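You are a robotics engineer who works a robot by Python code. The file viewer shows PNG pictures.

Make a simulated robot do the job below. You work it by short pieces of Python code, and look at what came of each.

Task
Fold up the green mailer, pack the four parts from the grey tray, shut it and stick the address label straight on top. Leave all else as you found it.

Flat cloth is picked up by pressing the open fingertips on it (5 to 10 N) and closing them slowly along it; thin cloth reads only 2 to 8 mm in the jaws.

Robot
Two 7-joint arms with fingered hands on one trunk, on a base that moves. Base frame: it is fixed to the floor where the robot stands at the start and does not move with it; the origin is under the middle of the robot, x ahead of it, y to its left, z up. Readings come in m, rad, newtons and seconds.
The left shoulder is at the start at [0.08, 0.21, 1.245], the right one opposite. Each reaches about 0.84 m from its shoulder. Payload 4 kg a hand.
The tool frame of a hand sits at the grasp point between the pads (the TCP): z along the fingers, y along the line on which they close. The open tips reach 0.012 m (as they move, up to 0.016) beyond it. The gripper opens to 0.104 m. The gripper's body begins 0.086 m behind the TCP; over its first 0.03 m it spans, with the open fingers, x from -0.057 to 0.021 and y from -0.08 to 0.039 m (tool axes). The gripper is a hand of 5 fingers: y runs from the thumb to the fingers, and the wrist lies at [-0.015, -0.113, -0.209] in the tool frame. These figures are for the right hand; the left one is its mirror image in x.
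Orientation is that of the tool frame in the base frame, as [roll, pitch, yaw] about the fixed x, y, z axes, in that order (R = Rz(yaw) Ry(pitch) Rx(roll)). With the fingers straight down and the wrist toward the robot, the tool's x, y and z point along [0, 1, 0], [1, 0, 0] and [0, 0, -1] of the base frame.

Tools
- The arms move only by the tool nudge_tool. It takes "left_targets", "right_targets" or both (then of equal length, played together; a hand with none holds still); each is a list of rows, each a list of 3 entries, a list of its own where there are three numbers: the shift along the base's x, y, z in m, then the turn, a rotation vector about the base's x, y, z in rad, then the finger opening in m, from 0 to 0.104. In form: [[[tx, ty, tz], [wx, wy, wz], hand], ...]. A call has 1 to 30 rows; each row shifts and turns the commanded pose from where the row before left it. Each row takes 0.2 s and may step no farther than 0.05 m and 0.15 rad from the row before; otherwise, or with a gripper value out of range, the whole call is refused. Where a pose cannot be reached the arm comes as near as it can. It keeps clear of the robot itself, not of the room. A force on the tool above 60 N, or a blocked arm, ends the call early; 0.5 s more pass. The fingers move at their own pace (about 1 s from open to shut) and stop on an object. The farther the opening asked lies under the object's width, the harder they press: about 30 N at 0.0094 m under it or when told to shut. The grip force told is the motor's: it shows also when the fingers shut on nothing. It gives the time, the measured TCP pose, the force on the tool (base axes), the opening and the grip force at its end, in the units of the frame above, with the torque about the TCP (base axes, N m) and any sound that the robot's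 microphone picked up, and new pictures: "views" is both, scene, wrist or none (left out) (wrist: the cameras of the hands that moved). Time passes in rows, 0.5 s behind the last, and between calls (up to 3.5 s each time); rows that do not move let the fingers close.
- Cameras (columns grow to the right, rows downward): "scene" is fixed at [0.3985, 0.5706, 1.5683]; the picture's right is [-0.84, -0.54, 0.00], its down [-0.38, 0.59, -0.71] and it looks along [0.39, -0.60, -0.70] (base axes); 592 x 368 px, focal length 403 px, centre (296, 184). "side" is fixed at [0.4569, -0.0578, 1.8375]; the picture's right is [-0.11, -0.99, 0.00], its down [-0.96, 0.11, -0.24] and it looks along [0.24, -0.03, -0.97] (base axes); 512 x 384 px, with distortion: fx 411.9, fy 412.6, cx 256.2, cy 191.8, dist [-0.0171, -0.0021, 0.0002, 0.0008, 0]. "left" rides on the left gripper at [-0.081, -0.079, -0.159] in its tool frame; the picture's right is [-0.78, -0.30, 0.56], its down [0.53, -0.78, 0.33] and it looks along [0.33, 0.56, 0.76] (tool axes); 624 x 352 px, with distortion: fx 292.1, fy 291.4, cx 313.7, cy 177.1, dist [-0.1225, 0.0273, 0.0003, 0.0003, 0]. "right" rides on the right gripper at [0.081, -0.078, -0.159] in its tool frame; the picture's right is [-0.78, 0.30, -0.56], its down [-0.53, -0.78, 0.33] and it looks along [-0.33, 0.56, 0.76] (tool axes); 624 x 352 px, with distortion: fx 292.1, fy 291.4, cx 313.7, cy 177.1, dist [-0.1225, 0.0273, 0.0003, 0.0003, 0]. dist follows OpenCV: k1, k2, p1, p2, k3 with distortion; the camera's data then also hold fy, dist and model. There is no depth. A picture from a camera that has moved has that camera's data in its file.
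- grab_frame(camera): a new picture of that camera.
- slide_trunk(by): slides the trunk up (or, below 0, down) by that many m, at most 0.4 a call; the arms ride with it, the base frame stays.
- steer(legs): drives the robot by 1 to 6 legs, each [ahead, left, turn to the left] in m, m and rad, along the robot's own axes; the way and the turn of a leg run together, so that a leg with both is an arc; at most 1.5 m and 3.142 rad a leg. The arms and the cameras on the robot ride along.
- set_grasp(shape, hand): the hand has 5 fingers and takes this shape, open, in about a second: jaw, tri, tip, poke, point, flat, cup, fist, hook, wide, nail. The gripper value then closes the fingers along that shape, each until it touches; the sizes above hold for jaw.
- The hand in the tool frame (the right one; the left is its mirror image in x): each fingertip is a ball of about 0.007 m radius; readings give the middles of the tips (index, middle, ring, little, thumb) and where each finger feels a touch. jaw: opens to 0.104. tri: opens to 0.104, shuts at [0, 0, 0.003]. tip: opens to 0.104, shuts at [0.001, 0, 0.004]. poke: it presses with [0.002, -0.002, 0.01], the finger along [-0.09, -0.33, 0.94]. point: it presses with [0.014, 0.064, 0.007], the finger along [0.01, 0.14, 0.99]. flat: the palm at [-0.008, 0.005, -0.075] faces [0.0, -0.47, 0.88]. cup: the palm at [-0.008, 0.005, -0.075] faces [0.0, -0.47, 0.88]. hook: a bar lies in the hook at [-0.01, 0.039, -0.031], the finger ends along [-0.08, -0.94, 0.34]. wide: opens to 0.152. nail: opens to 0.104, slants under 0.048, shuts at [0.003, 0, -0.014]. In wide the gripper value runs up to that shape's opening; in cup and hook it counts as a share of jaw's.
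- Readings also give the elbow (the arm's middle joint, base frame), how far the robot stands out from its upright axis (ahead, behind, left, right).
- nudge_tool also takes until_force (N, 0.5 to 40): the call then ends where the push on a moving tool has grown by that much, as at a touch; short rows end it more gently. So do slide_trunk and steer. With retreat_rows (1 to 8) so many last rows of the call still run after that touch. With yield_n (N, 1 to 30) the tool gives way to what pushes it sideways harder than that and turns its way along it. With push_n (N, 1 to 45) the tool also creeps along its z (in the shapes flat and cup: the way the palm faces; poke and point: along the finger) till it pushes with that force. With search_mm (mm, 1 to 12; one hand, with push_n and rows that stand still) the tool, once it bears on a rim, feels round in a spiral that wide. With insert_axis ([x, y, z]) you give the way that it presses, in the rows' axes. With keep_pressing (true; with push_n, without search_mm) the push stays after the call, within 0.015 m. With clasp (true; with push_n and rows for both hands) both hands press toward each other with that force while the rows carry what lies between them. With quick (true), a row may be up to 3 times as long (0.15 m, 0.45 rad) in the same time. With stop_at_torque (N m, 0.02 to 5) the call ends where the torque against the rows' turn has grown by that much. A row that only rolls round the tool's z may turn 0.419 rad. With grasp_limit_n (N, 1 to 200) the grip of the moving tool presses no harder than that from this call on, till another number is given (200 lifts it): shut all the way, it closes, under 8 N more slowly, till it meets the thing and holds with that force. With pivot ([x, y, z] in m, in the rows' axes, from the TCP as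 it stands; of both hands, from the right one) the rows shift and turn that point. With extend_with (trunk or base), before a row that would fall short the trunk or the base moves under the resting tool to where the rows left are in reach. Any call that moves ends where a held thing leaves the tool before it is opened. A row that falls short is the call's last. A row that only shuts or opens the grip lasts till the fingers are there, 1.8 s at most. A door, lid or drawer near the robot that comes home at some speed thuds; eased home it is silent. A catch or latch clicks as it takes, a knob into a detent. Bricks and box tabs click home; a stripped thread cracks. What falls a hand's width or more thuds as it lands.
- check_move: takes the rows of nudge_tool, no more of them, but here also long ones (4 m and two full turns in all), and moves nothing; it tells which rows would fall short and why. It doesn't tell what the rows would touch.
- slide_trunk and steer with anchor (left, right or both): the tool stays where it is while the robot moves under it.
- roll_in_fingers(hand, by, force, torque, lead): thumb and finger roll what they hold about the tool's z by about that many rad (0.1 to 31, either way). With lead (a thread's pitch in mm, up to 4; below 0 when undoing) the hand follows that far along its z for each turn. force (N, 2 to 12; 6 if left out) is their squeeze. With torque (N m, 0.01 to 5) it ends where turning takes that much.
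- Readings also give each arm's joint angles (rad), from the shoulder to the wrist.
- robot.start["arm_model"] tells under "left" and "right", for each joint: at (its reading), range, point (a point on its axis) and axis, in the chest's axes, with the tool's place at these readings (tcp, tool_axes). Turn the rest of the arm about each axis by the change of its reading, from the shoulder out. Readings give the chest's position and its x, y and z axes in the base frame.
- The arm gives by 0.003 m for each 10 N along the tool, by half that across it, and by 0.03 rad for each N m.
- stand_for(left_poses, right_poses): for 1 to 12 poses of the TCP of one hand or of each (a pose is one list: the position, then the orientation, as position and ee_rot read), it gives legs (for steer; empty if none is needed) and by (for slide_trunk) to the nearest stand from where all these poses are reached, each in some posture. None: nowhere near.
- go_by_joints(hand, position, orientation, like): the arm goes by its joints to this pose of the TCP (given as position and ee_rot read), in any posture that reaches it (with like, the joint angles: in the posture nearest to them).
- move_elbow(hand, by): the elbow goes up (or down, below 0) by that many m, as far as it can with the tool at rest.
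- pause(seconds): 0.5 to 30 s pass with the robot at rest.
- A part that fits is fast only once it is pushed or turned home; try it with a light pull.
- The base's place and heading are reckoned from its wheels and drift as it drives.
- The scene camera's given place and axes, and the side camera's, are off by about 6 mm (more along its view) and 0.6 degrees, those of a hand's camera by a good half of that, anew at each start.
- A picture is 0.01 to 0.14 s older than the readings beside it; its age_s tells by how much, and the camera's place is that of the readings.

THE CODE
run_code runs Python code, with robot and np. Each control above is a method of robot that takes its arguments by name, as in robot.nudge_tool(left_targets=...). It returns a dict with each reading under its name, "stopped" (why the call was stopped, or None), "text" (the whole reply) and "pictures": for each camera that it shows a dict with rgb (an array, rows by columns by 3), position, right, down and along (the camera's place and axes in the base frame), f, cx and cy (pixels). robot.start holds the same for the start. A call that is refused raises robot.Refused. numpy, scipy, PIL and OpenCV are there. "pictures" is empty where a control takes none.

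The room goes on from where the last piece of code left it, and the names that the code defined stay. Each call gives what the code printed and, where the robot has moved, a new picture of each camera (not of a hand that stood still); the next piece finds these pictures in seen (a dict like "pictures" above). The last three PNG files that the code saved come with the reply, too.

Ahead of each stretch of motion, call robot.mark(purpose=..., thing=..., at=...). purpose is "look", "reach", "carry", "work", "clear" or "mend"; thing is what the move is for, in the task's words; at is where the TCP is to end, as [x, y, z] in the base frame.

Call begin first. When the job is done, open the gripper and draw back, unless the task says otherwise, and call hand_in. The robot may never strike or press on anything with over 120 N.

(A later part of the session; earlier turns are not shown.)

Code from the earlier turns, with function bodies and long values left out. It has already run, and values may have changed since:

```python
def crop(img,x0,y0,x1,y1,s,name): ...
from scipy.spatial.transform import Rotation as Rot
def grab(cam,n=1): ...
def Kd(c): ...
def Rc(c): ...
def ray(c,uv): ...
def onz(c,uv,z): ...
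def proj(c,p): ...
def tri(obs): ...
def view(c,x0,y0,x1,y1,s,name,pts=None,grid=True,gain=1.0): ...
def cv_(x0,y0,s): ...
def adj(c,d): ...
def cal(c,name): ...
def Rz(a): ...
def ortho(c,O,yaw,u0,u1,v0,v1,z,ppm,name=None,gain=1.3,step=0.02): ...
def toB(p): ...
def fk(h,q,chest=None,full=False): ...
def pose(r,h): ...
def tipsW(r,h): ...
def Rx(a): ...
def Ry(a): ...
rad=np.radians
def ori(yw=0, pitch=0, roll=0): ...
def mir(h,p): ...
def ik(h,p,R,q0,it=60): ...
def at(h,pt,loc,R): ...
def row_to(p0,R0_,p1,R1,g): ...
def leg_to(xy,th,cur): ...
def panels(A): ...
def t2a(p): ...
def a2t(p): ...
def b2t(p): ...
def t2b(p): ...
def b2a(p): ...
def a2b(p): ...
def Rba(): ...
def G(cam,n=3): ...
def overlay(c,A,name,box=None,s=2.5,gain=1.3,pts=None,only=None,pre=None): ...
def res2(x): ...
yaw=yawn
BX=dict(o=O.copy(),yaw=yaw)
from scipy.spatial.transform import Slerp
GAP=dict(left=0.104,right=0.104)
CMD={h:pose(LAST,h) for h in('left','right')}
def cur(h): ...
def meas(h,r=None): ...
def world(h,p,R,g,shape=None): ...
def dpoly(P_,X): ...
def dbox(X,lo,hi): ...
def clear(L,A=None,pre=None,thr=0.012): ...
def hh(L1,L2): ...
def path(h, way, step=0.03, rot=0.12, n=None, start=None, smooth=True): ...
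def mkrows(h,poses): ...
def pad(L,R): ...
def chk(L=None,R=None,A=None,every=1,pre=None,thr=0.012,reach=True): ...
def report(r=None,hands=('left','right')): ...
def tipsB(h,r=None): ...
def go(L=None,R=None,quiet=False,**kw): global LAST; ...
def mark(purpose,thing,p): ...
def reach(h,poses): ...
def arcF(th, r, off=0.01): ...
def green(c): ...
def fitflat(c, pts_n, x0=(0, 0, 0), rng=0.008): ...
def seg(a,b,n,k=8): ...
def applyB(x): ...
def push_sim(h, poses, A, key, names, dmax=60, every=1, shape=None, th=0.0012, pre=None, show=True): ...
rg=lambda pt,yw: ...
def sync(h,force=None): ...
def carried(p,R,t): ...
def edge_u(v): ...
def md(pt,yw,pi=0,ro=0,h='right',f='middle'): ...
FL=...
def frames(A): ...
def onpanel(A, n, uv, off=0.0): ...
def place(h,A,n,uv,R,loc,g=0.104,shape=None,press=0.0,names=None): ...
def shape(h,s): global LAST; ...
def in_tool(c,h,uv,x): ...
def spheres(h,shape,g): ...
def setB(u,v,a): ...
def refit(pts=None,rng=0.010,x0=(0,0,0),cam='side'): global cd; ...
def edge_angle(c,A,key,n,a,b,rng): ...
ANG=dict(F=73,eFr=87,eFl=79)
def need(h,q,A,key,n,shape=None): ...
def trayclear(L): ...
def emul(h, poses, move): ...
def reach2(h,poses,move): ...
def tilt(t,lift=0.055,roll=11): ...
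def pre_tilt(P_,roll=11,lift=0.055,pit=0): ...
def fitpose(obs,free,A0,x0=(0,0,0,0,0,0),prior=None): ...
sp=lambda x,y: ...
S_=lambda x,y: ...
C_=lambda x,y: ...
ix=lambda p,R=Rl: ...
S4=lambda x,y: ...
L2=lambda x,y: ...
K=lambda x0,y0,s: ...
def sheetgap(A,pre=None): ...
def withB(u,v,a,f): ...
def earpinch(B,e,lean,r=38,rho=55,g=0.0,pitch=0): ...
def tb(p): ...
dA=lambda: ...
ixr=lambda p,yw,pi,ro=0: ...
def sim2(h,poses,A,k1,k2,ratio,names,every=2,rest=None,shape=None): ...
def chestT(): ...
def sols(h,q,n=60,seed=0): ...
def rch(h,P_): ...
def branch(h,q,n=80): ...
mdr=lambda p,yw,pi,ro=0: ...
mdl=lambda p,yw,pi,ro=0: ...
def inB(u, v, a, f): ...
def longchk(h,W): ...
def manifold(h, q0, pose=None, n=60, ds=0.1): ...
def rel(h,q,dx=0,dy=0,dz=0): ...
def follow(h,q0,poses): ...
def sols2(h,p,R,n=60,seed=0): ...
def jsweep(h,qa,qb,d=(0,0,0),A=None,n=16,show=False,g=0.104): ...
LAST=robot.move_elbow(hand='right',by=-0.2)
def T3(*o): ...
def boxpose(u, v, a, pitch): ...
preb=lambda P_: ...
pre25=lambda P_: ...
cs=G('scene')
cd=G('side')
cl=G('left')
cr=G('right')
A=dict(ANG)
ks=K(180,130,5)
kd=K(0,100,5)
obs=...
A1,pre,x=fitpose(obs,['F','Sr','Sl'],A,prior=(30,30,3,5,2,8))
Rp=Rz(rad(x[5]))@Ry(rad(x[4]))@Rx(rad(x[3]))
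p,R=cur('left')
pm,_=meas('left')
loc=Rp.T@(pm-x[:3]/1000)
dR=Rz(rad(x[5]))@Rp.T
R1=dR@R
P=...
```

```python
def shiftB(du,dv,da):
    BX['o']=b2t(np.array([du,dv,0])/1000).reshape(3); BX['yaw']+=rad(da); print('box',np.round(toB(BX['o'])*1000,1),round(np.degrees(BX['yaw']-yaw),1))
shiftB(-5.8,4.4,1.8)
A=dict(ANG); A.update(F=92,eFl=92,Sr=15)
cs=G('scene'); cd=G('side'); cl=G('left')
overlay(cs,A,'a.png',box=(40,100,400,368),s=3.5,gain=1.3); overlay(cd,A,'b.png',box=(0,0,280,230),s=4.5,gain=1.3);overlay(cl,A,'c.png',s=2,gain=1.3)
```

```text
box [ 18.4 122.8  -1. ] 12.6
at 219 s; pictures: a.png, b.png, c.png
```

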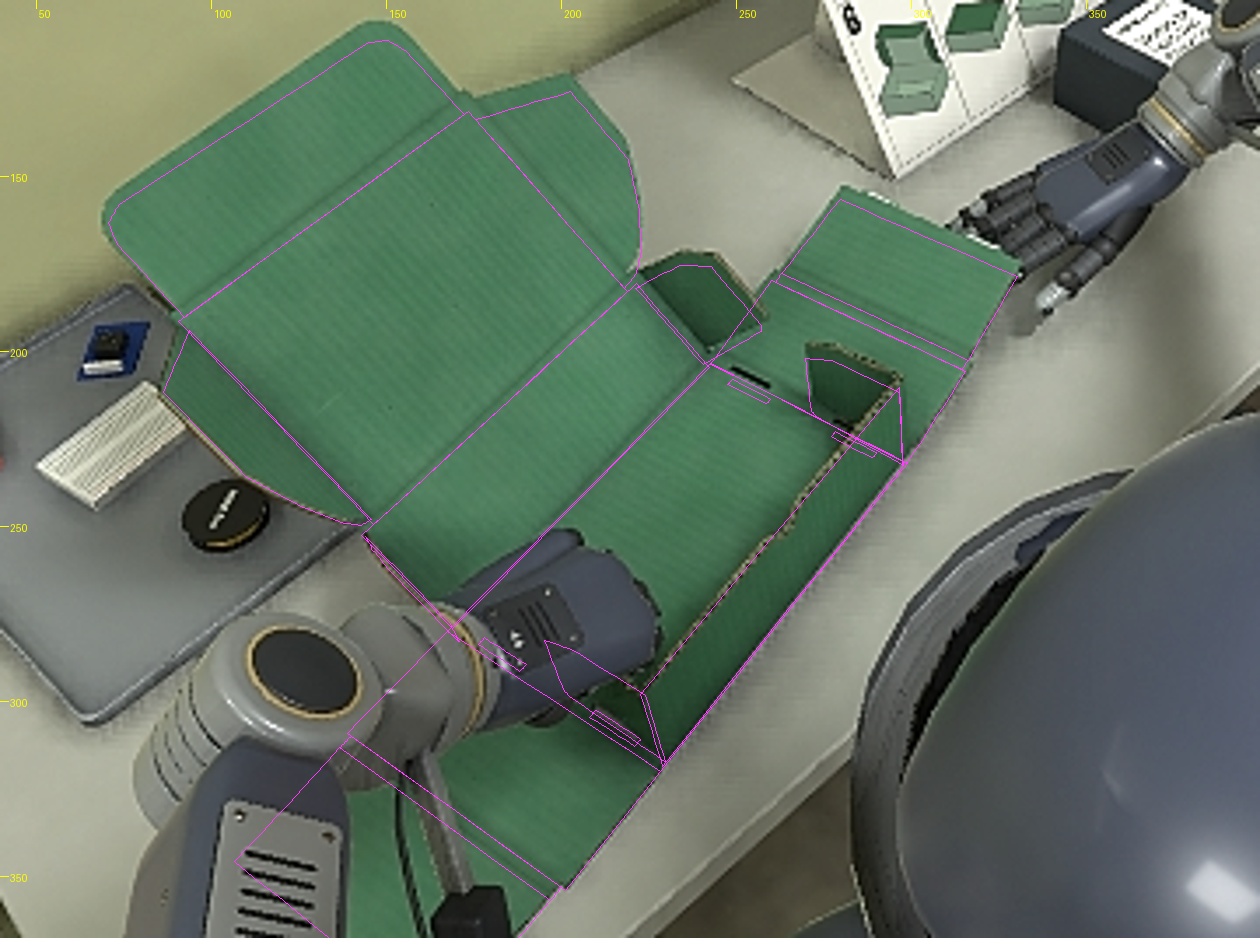

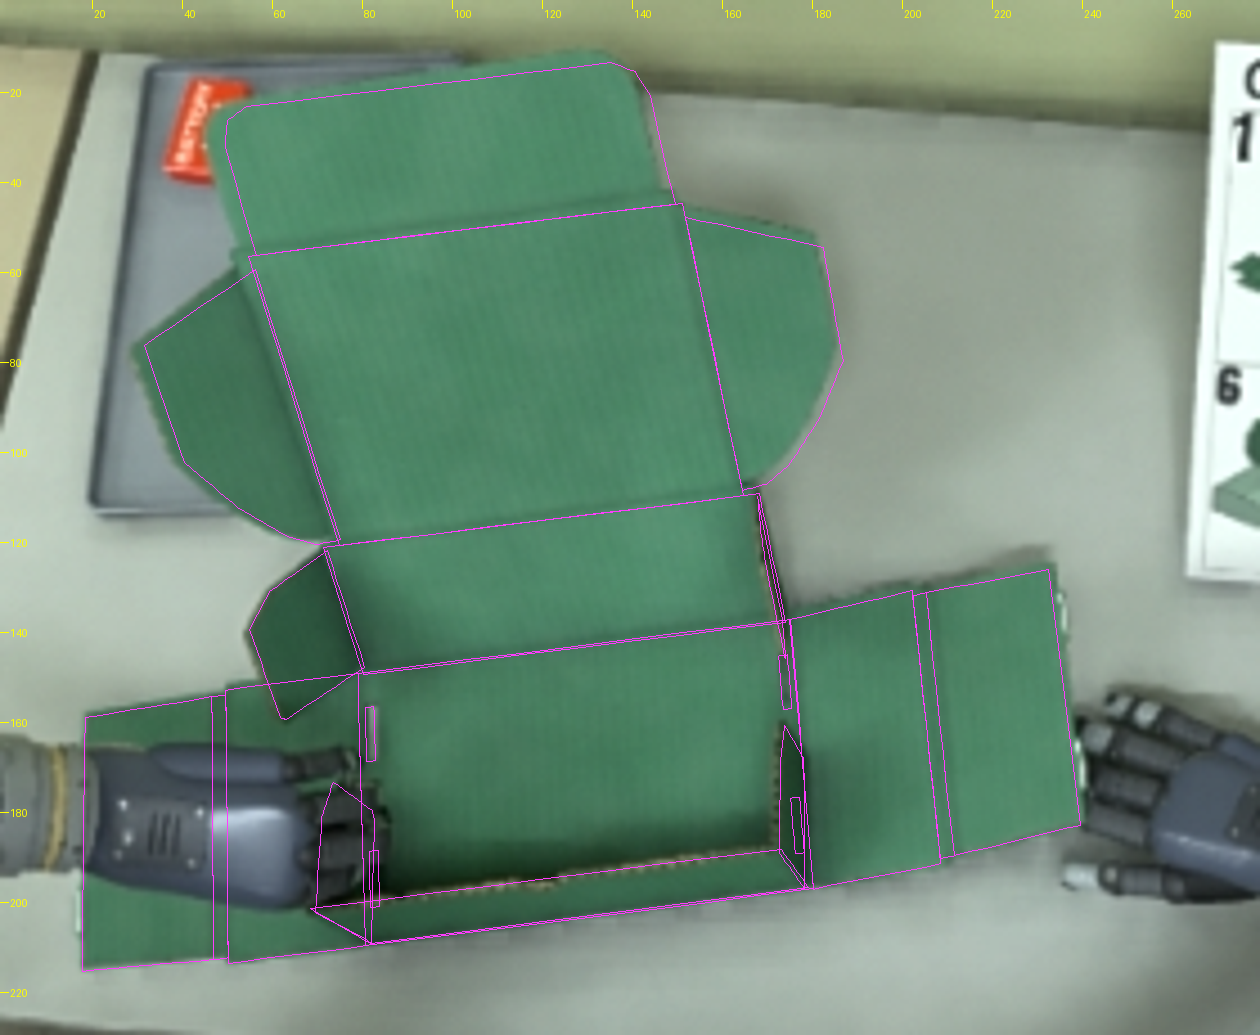

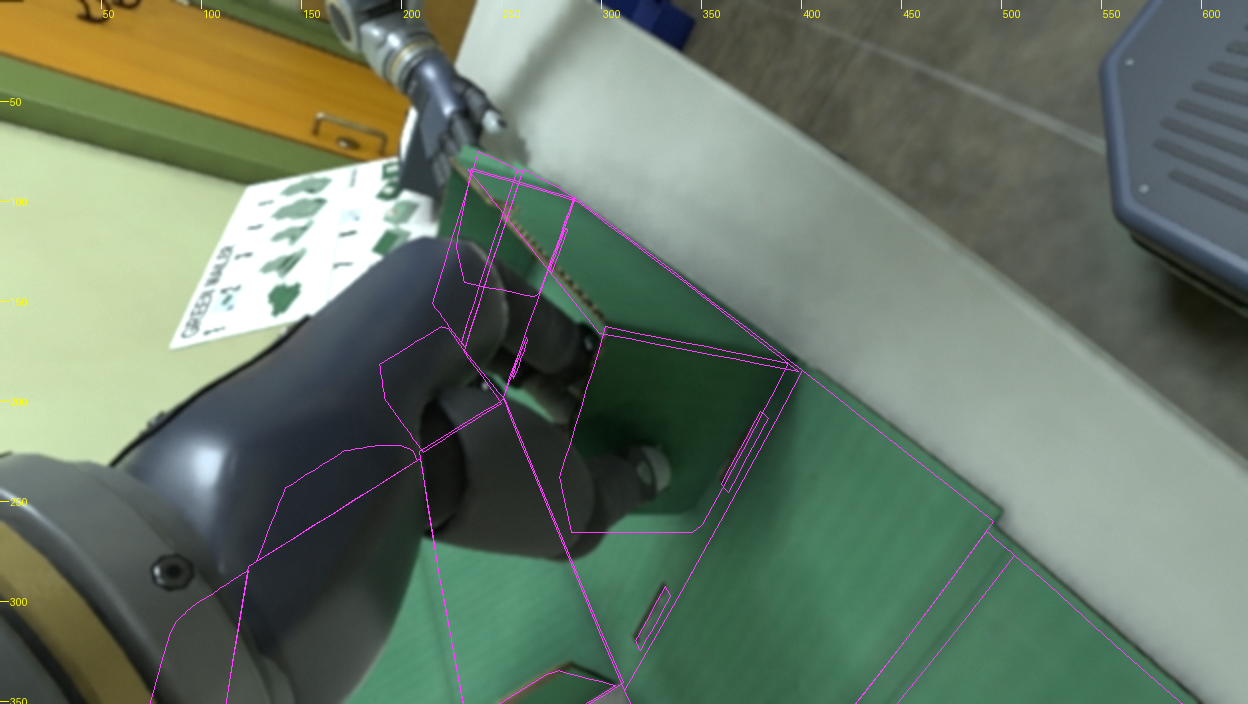

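```python
def arcp(th,r=125,off=9.5,u=-22,s=-1):
    t=rad(th); return np.array([u,s*(123+r*np.cos(t)+off*np.sin(t)),r*np.sin(t)-off*np.cos(t)])
p,R=cur('left'); print(np.round(p*1000,1)); pr,Rr=cur('right'); print('mid',np.round((pr+Rr@FL['middle'])*1000,1), np.degrees(np.arctan2(Rr[1,1],Rr[0,1])))
PL=[(p+[0,0,-0.003],R,0.0),(p+[0,-0.001,-0.005],R,0.0),(p+[0,-0.003,-0.005],R,0.0),(p+[0,-0.004,-0.005],R,0.0)]
PR=[(pr,Rr,0.104)]*2+[mdr(arcp(t),58.2,13) for t in(13,19,26,33,40,47,54)]
print(rch('right',PR+[mdr(arcp(t),58.2,13) for t in(65,75,85,97)]))
for q in PR[2::2]: print(clear(world('right',*q),None,thr=0.04))
mark('work','green mailer: fold up the right side wall',PR[-1][0])
go(L=PL,R=PR)
print(np.round(tipsB('right')*1000).tolist())
cs=G('scene'); cd=G('side'); cr=G('right')
A.update(Sr=50,Ir=15)
overlay(cs,A,'a.png',box=(40,100,400,368),s=3.5,gain=1.3); overlay(cd,A,'b.png',box=(0,0,280,230),s=4.5,gain=1.3);overlay(cr,A,'c.png',s=2,gain=1.3)
```

```text
[-31.4 113.8  39.2]
mid [ -24.  -246.8   15. ] 58.199999999999996
every row is in reach
{'table': 'middle 14', 'printer': 'wrist 20'}
{}
{}
{}
t 222.0 stopped None {'left_touch': [[-0.0074, 0.003, 0.0041], [0.0085, -0.0004, 0.0019], [0.0258, -0.0019, -0.0009], None, [0.0002, -0.001, 0.0026]], 'right_touch': [[0.0175, 0.1041, -0.0249], None, None, None, None]}
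  left p [-31.8 110.9  40.4] err [-0.4  1.1  6.1] 0.3deg F [ 0.   2.4 13.2] gap 0.0003 grip 30.0 elbow z 0.28
  right p [ -81.1 -282.    53.6] err [1.9 0.3 0.3] 0.2deg F [-0.8 -0.2 -0.8] gap 0.0957 grip 0.1 elbow z 0.17
[[-45.0, -201.0, 99.0], [-21.0, -204.0, 92.0], [-7.0, -223.0, 98.0], [-0.0, -255.0, 105.0], [-93.0, -223.0, 112.0]]
at 222 s; pictures: scene, right, left, side, a.png, b.png, c.png
```

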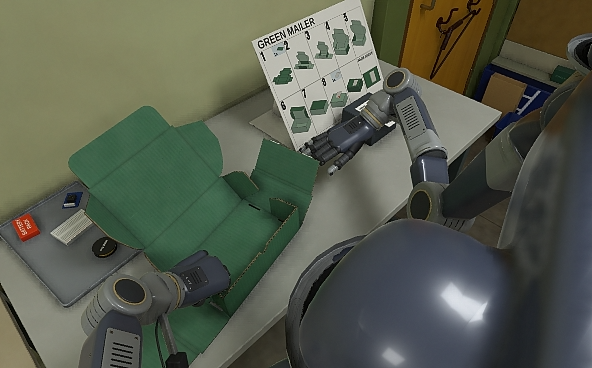

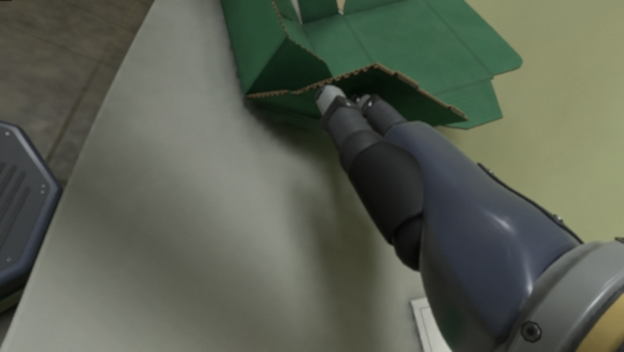

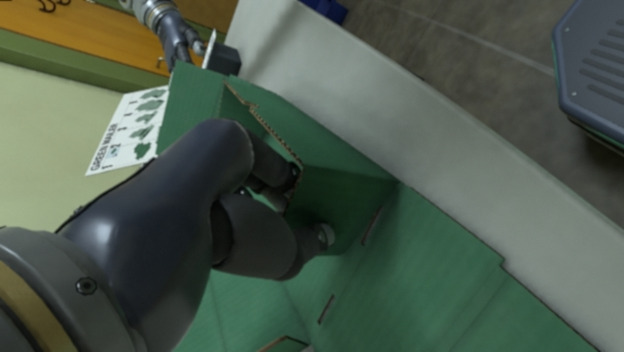

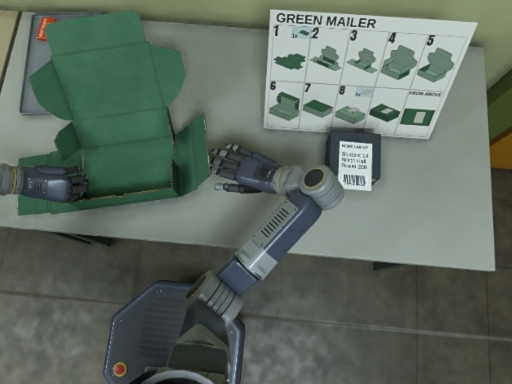

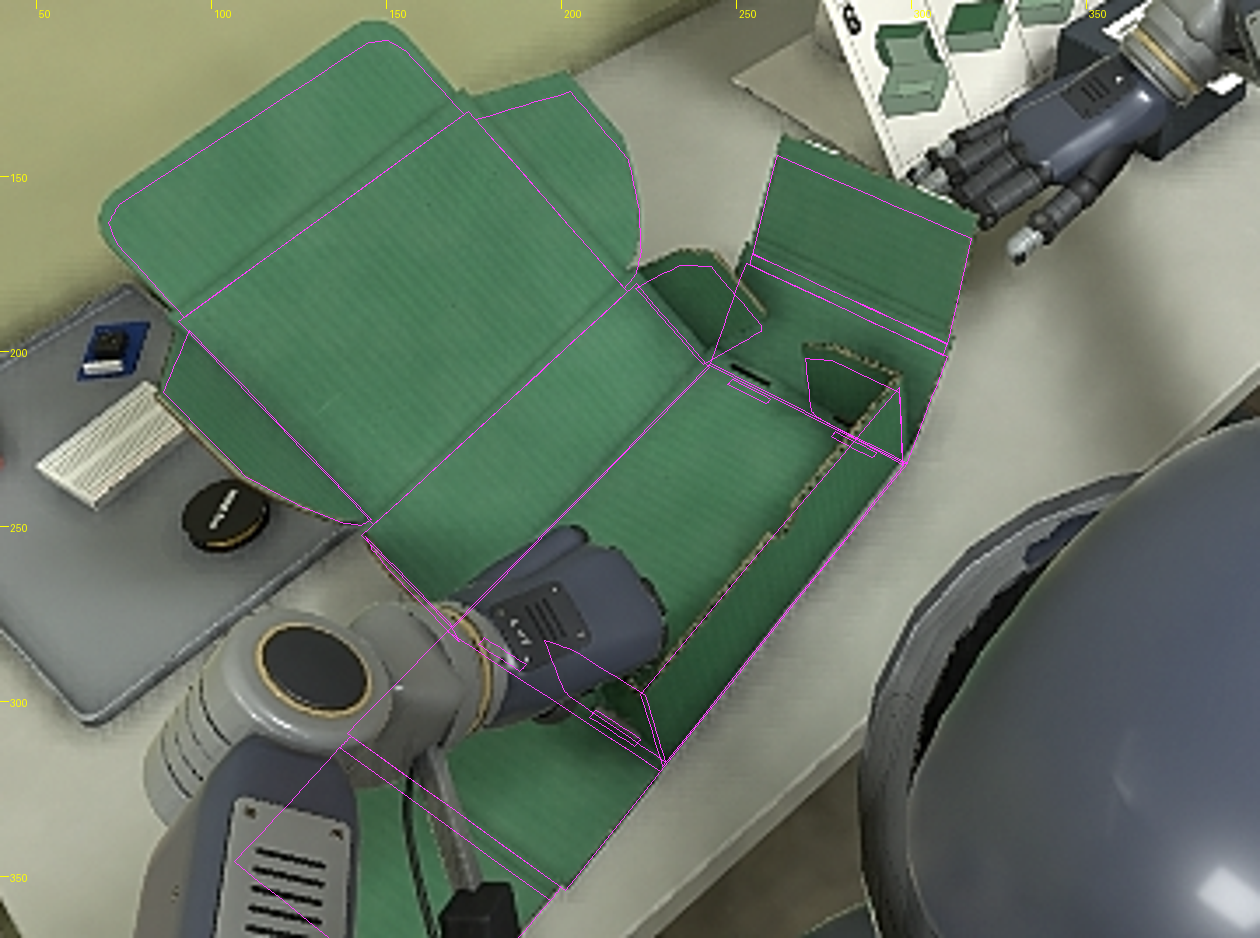

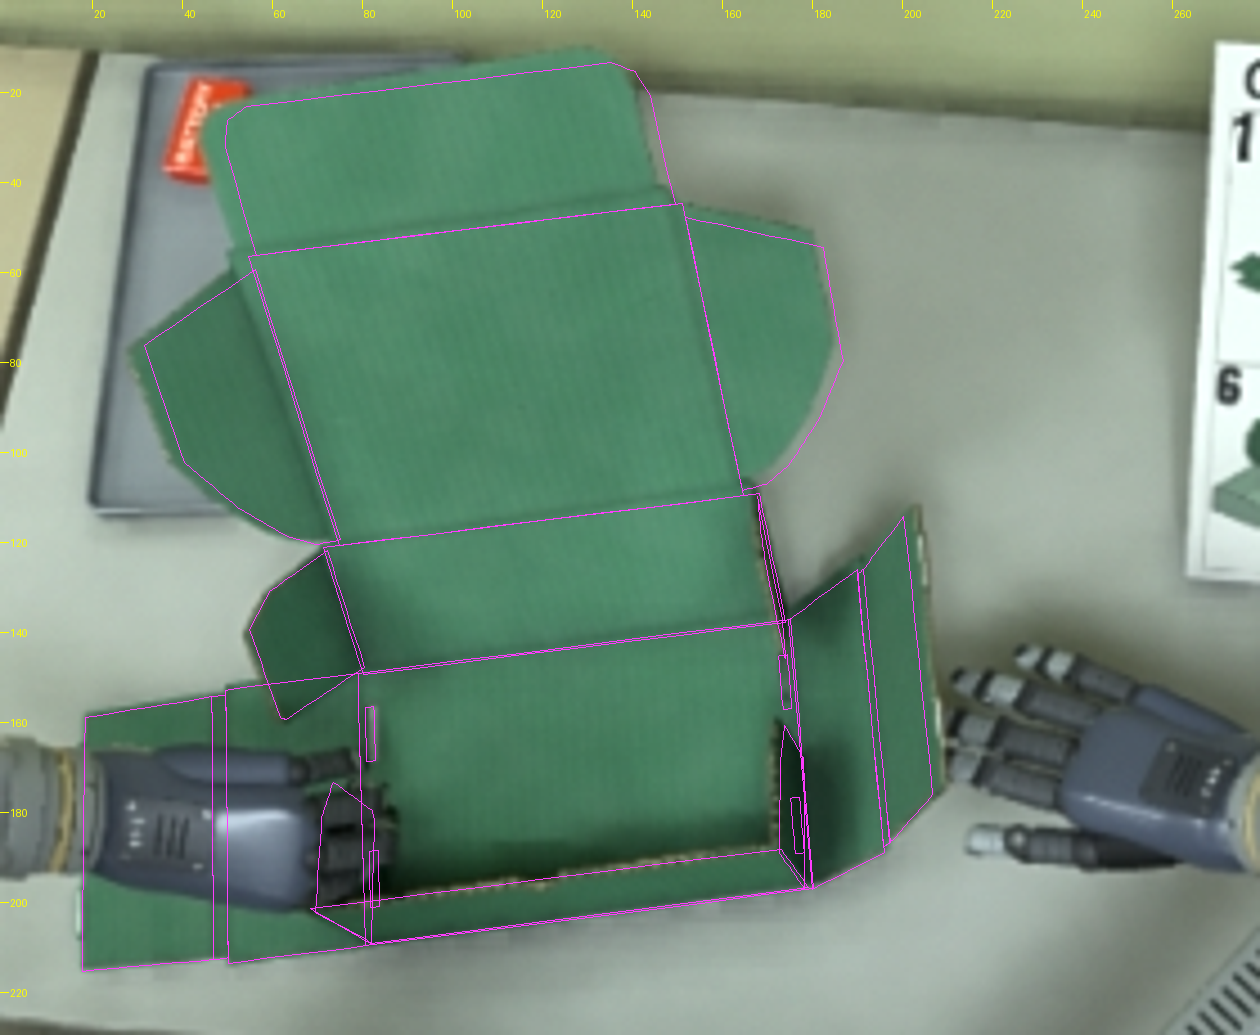

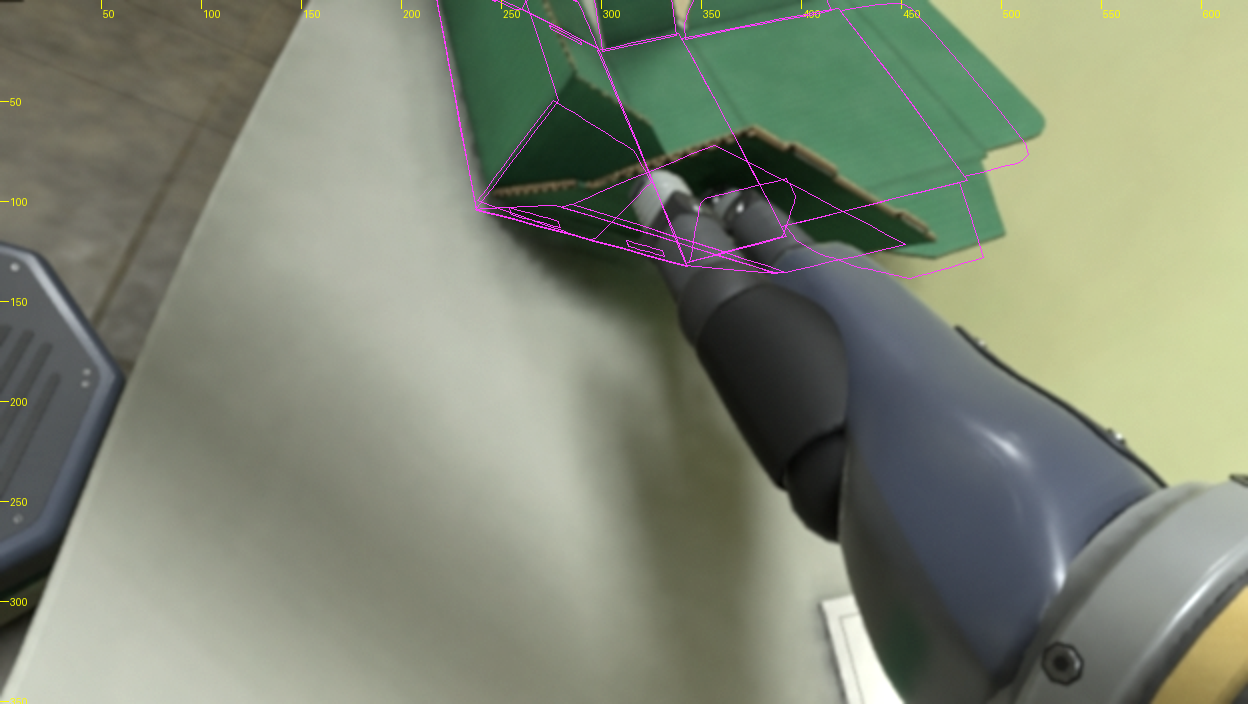

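```python
PR=[mdr(arcp(t)+[0,0,dz],58.2,13) for t,dz in((62,2),(70,4),(78,6),(86,8),(93,8),(99,8))]
mark('work','green mailer: fold up the right side wall',PR[-1][0])
go(R=PR)
print(np.round(tipsB('right')*1000).tolist())
cs=G('scene'); cd=G('side'); cr=G('right')
A.update(Sr=90,Ir=25)
overlay(cs,A,'a.png',box=(160,100,360,300),s=5,gain=1.3); overlay(cd,A,'b.png',box=(100,80,280,230),s=6,gain=1.3);overlay(cr,None,'c.png',s=2,gain=1.3)
```

```text
t 223.7 stopped None {'left_touch': [[-0.0072, 0.003, 0.0042], [0.0095, -0.0004, 0.0019], [0.0265, -0.0026, -0.0012], None, [0.0, -0.0007, 0.003]], 'right_touch': [[0.0159, 0.1045, -0.0256], None, None, None, None]}
  left p [-31.7 110.5  39.9] err [-0.3  0.7  5.6] 0.2deg F [ 0.3  0.7 12.2] gap 0.0003 grip 29.8 elbow z 0.29
  right p [ -81.9 -190.4   91.9] err [1.1 0.6 1.2] 0.2deg F [ 0.8 -1.1  1.1] gap 0.0957 grip 0.1 elbow z 0.15
[[-44.0, -109.0, 138.0], [-22.0, -112.0, 130.0], [-7.0, -132.0, 137.0], [-1.0, -164.0, 143.0], [-93.0, -131.0, 150.0]]
at 224 s; pictures: scene, right, side, a.png, b.png, c.png
```

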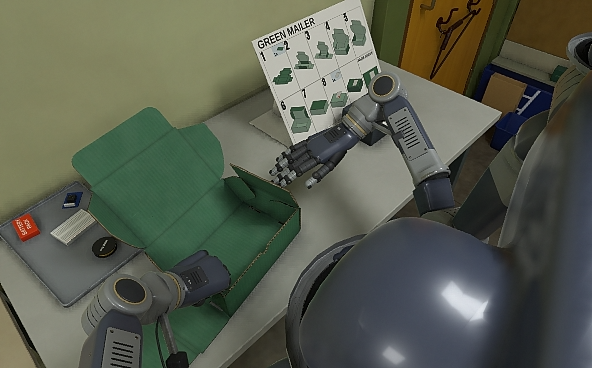

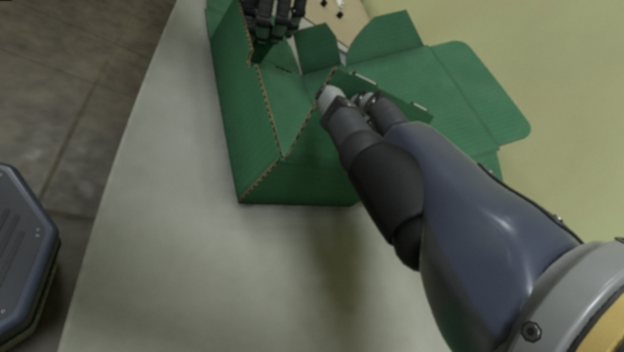

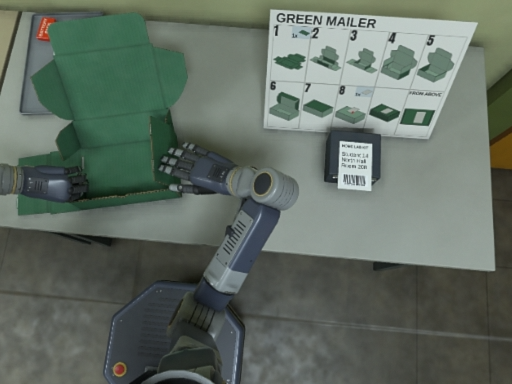

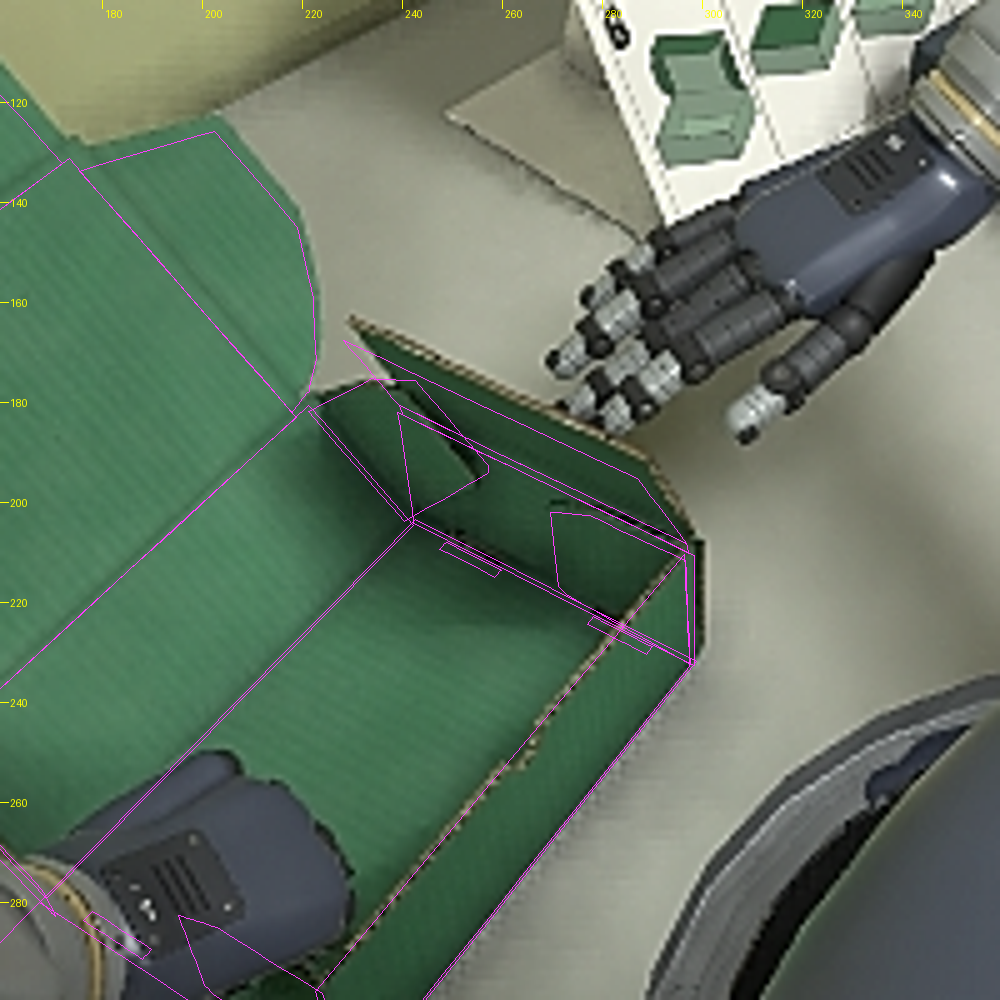

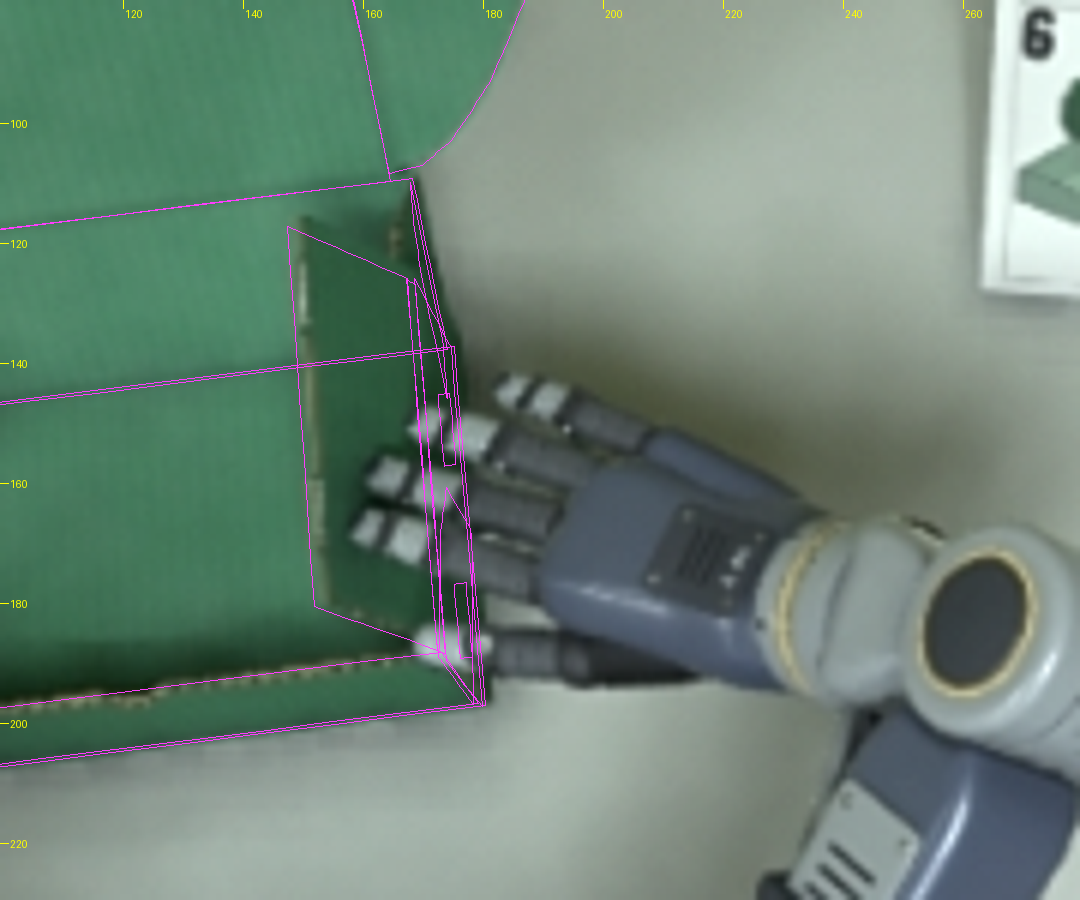

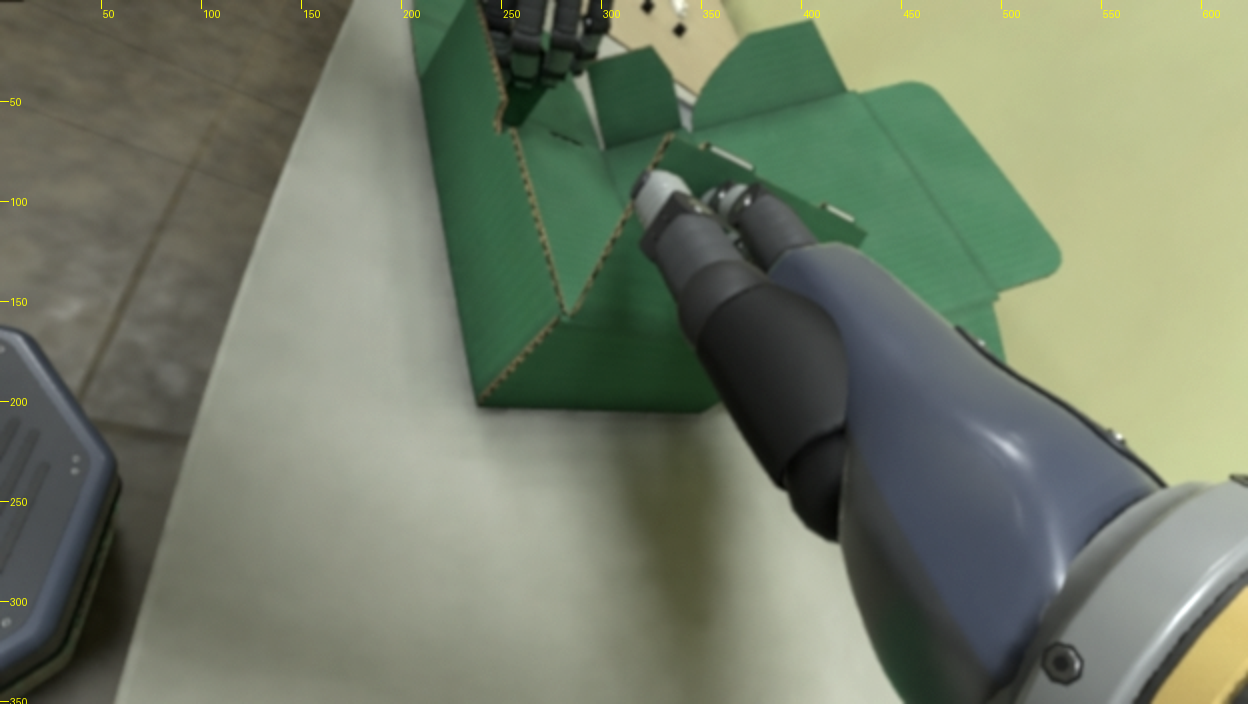

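```python
way=[mdr(arcp(t)+[0,0,dz],58.2+dy,13+dp) for t,dz,dy,dp in((85,6,1,0),(70,4,3,1),(56,2,6,2))]+[mdr((-8,-232,96),68,17)]
PR=path('right',way,step=0.03); print(len(PR),rch('right',PR))
Ar=dict(A,Sr=45,Ir=10)
print(clear(world('right',*PR[-1]),Ar,thr=0.04),clear(world('right',*PR[-1],shape='jaw'),Ar,thr=0.04))
mark('clear','green mailer: right side wall',PR[-1][0])
go(R=PR)
cs=G('scene'); cd=G('side'); cr=G('right')
A.update(Sr=47,Ir=10)
overlay(cs,A,'a.png',box=(160,100,360,300),s=5,gain=1.3); overlay(cd,A,'b.png',box=(100,80,280,230),s=6,gain=1.3);overlay(cr,A,'c.png',s=2,gain=1.3)
```

```text
5 every row is in reach
{'Ir': 'middle 12'} {'table': 'thumb 20'}
t 225.5 stopped None {'left_touch': [[-0.0073, 0.0026, 0.0041], [0.0085, -0.0006, 0.0014], [0.0259, -0.0023, -0.0011], None, [-0.0005, -0.001, 0.0029]]}
  left p [-31.5 109.1  38.9] err [-0.1 -0.7  4.6] 0.2deg F [ 0.   0.2 11.3] gap 0.0003 grip 30.5 elbow z 0.28
  right p [ -51.7 -315.9   46.8] err [ 2.   0.4 -0.2] 0.1deg F [-0.1  0.1 -0.3] gap 0.0 grip 0.0 elbow z 0.20
at 225 s; pictures: scene, right, side, a.png, b.png, c.png
```

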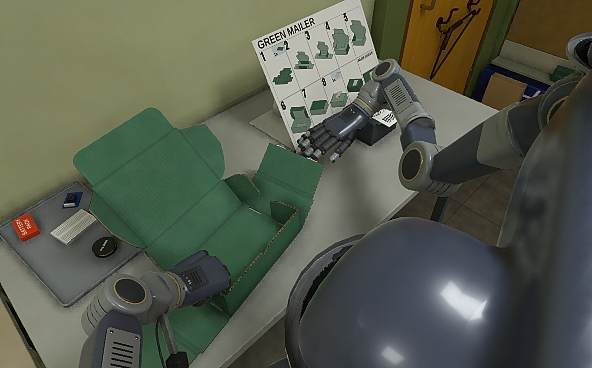

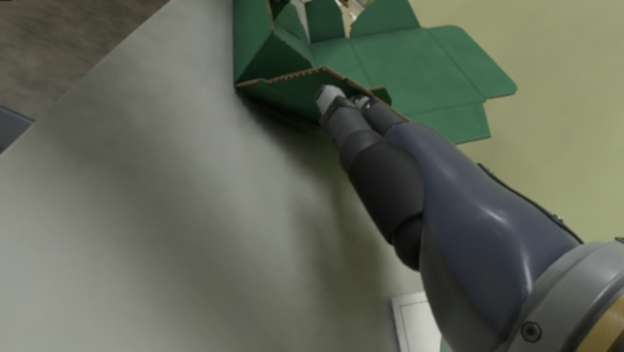

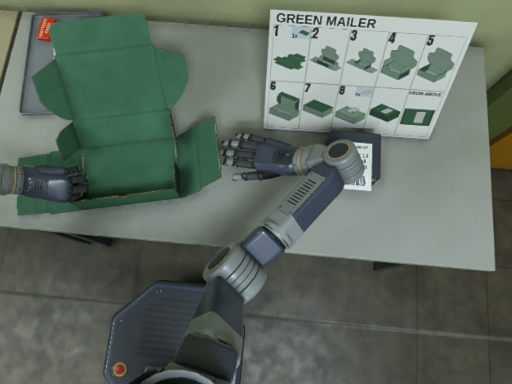

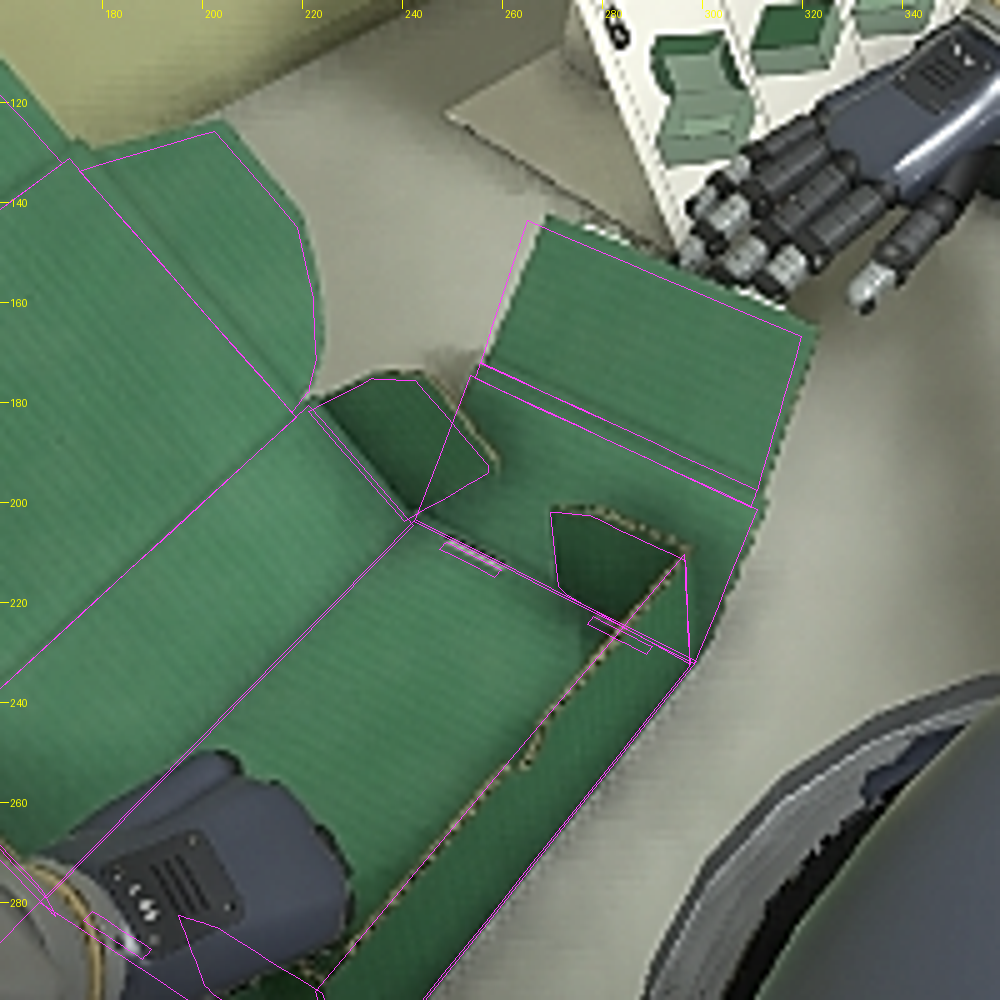

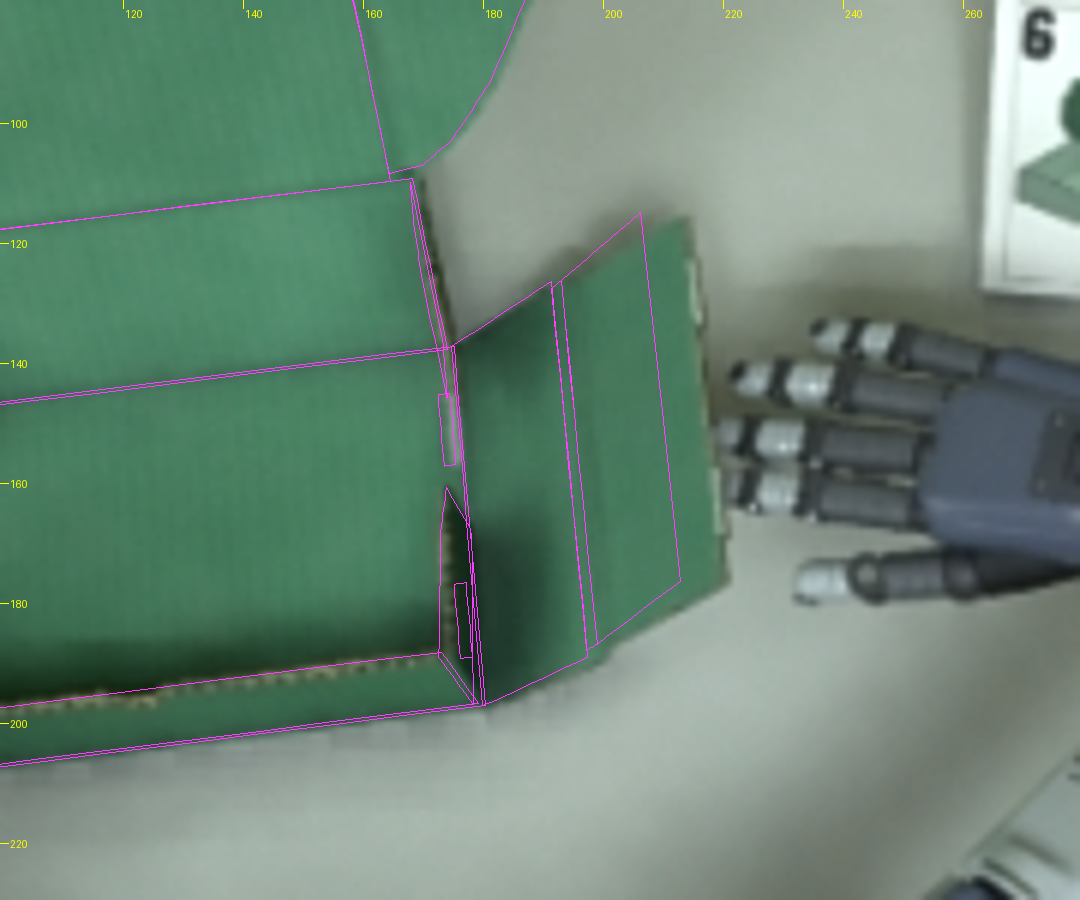

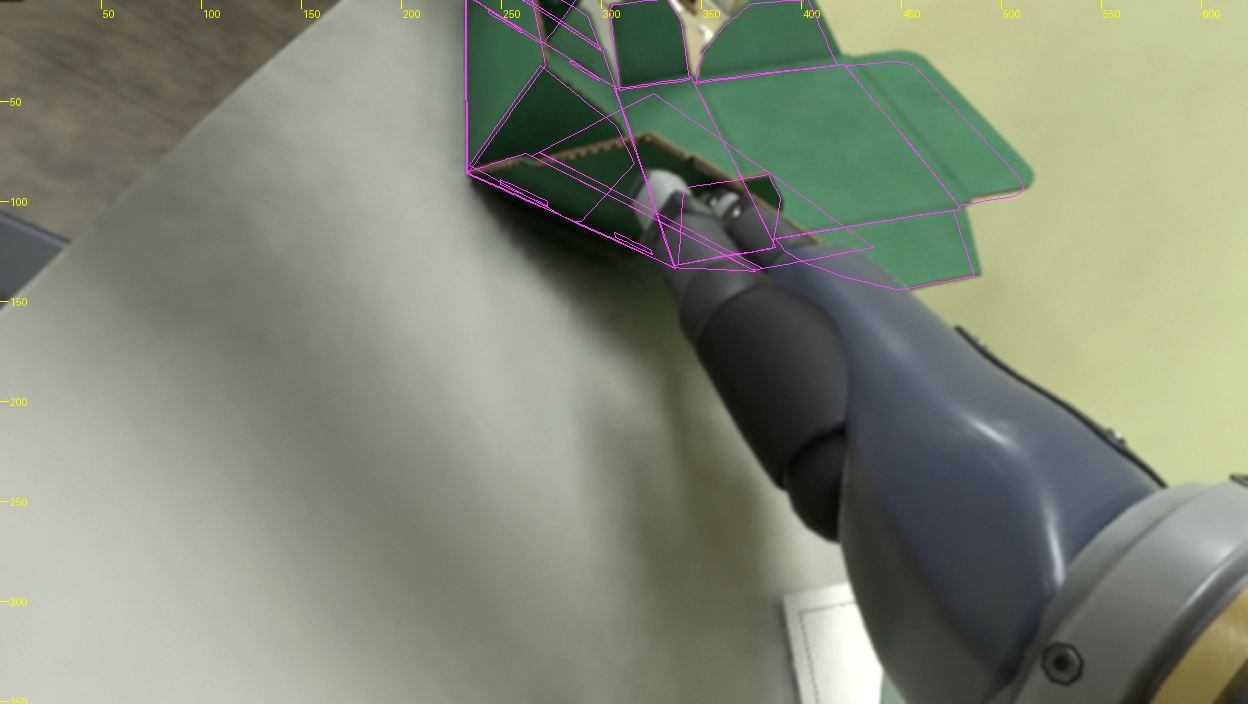

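```python
mark('reach','green mailer: right side wall',cur('right')[0])
shape('right','jaw'); report()
cs=G('scene'); cd=G('side'); cl=G('left'); cr=G('right')
A.update(Sr=43,Ir=3)
overlay(cs,A,'a.png',box=(40,100,400,368),s=3.5,gain=1.3); overlay(cd,A,'b.png',box=(0,80,240,230),s=5.5,gain=1.3);overlay(cr,A,'c.png',box=(160,0,560,200),s=3,gain=1.4)
```

```text
t 226.4 stopped None {'left_touch': [[-0.0073, 0.0037, 0.0043], [0.0094, -0.0007, 0.0019], [0.0261, -0.0023, -0.0014], None, [-0.0004, -0.0011, 0.0032]]}
  left p [-31.5 109.   38.9] err [-0.1 -0.8  4.6] 0.2deg F [ 0.9  1.2 10.8] gap 0.0003 grip 29.9 elbow z 0.28
  right p [ -51.7 -316.    46.7] err [ 2.   0.3 -0.3] 0.1deg F [ 0.5 -0.6  0.2] gap 0.0965 grip 0.0 elbow z 0.20
at 233 s; pictures: scene, right, side, a.png, b.png, c.png
```

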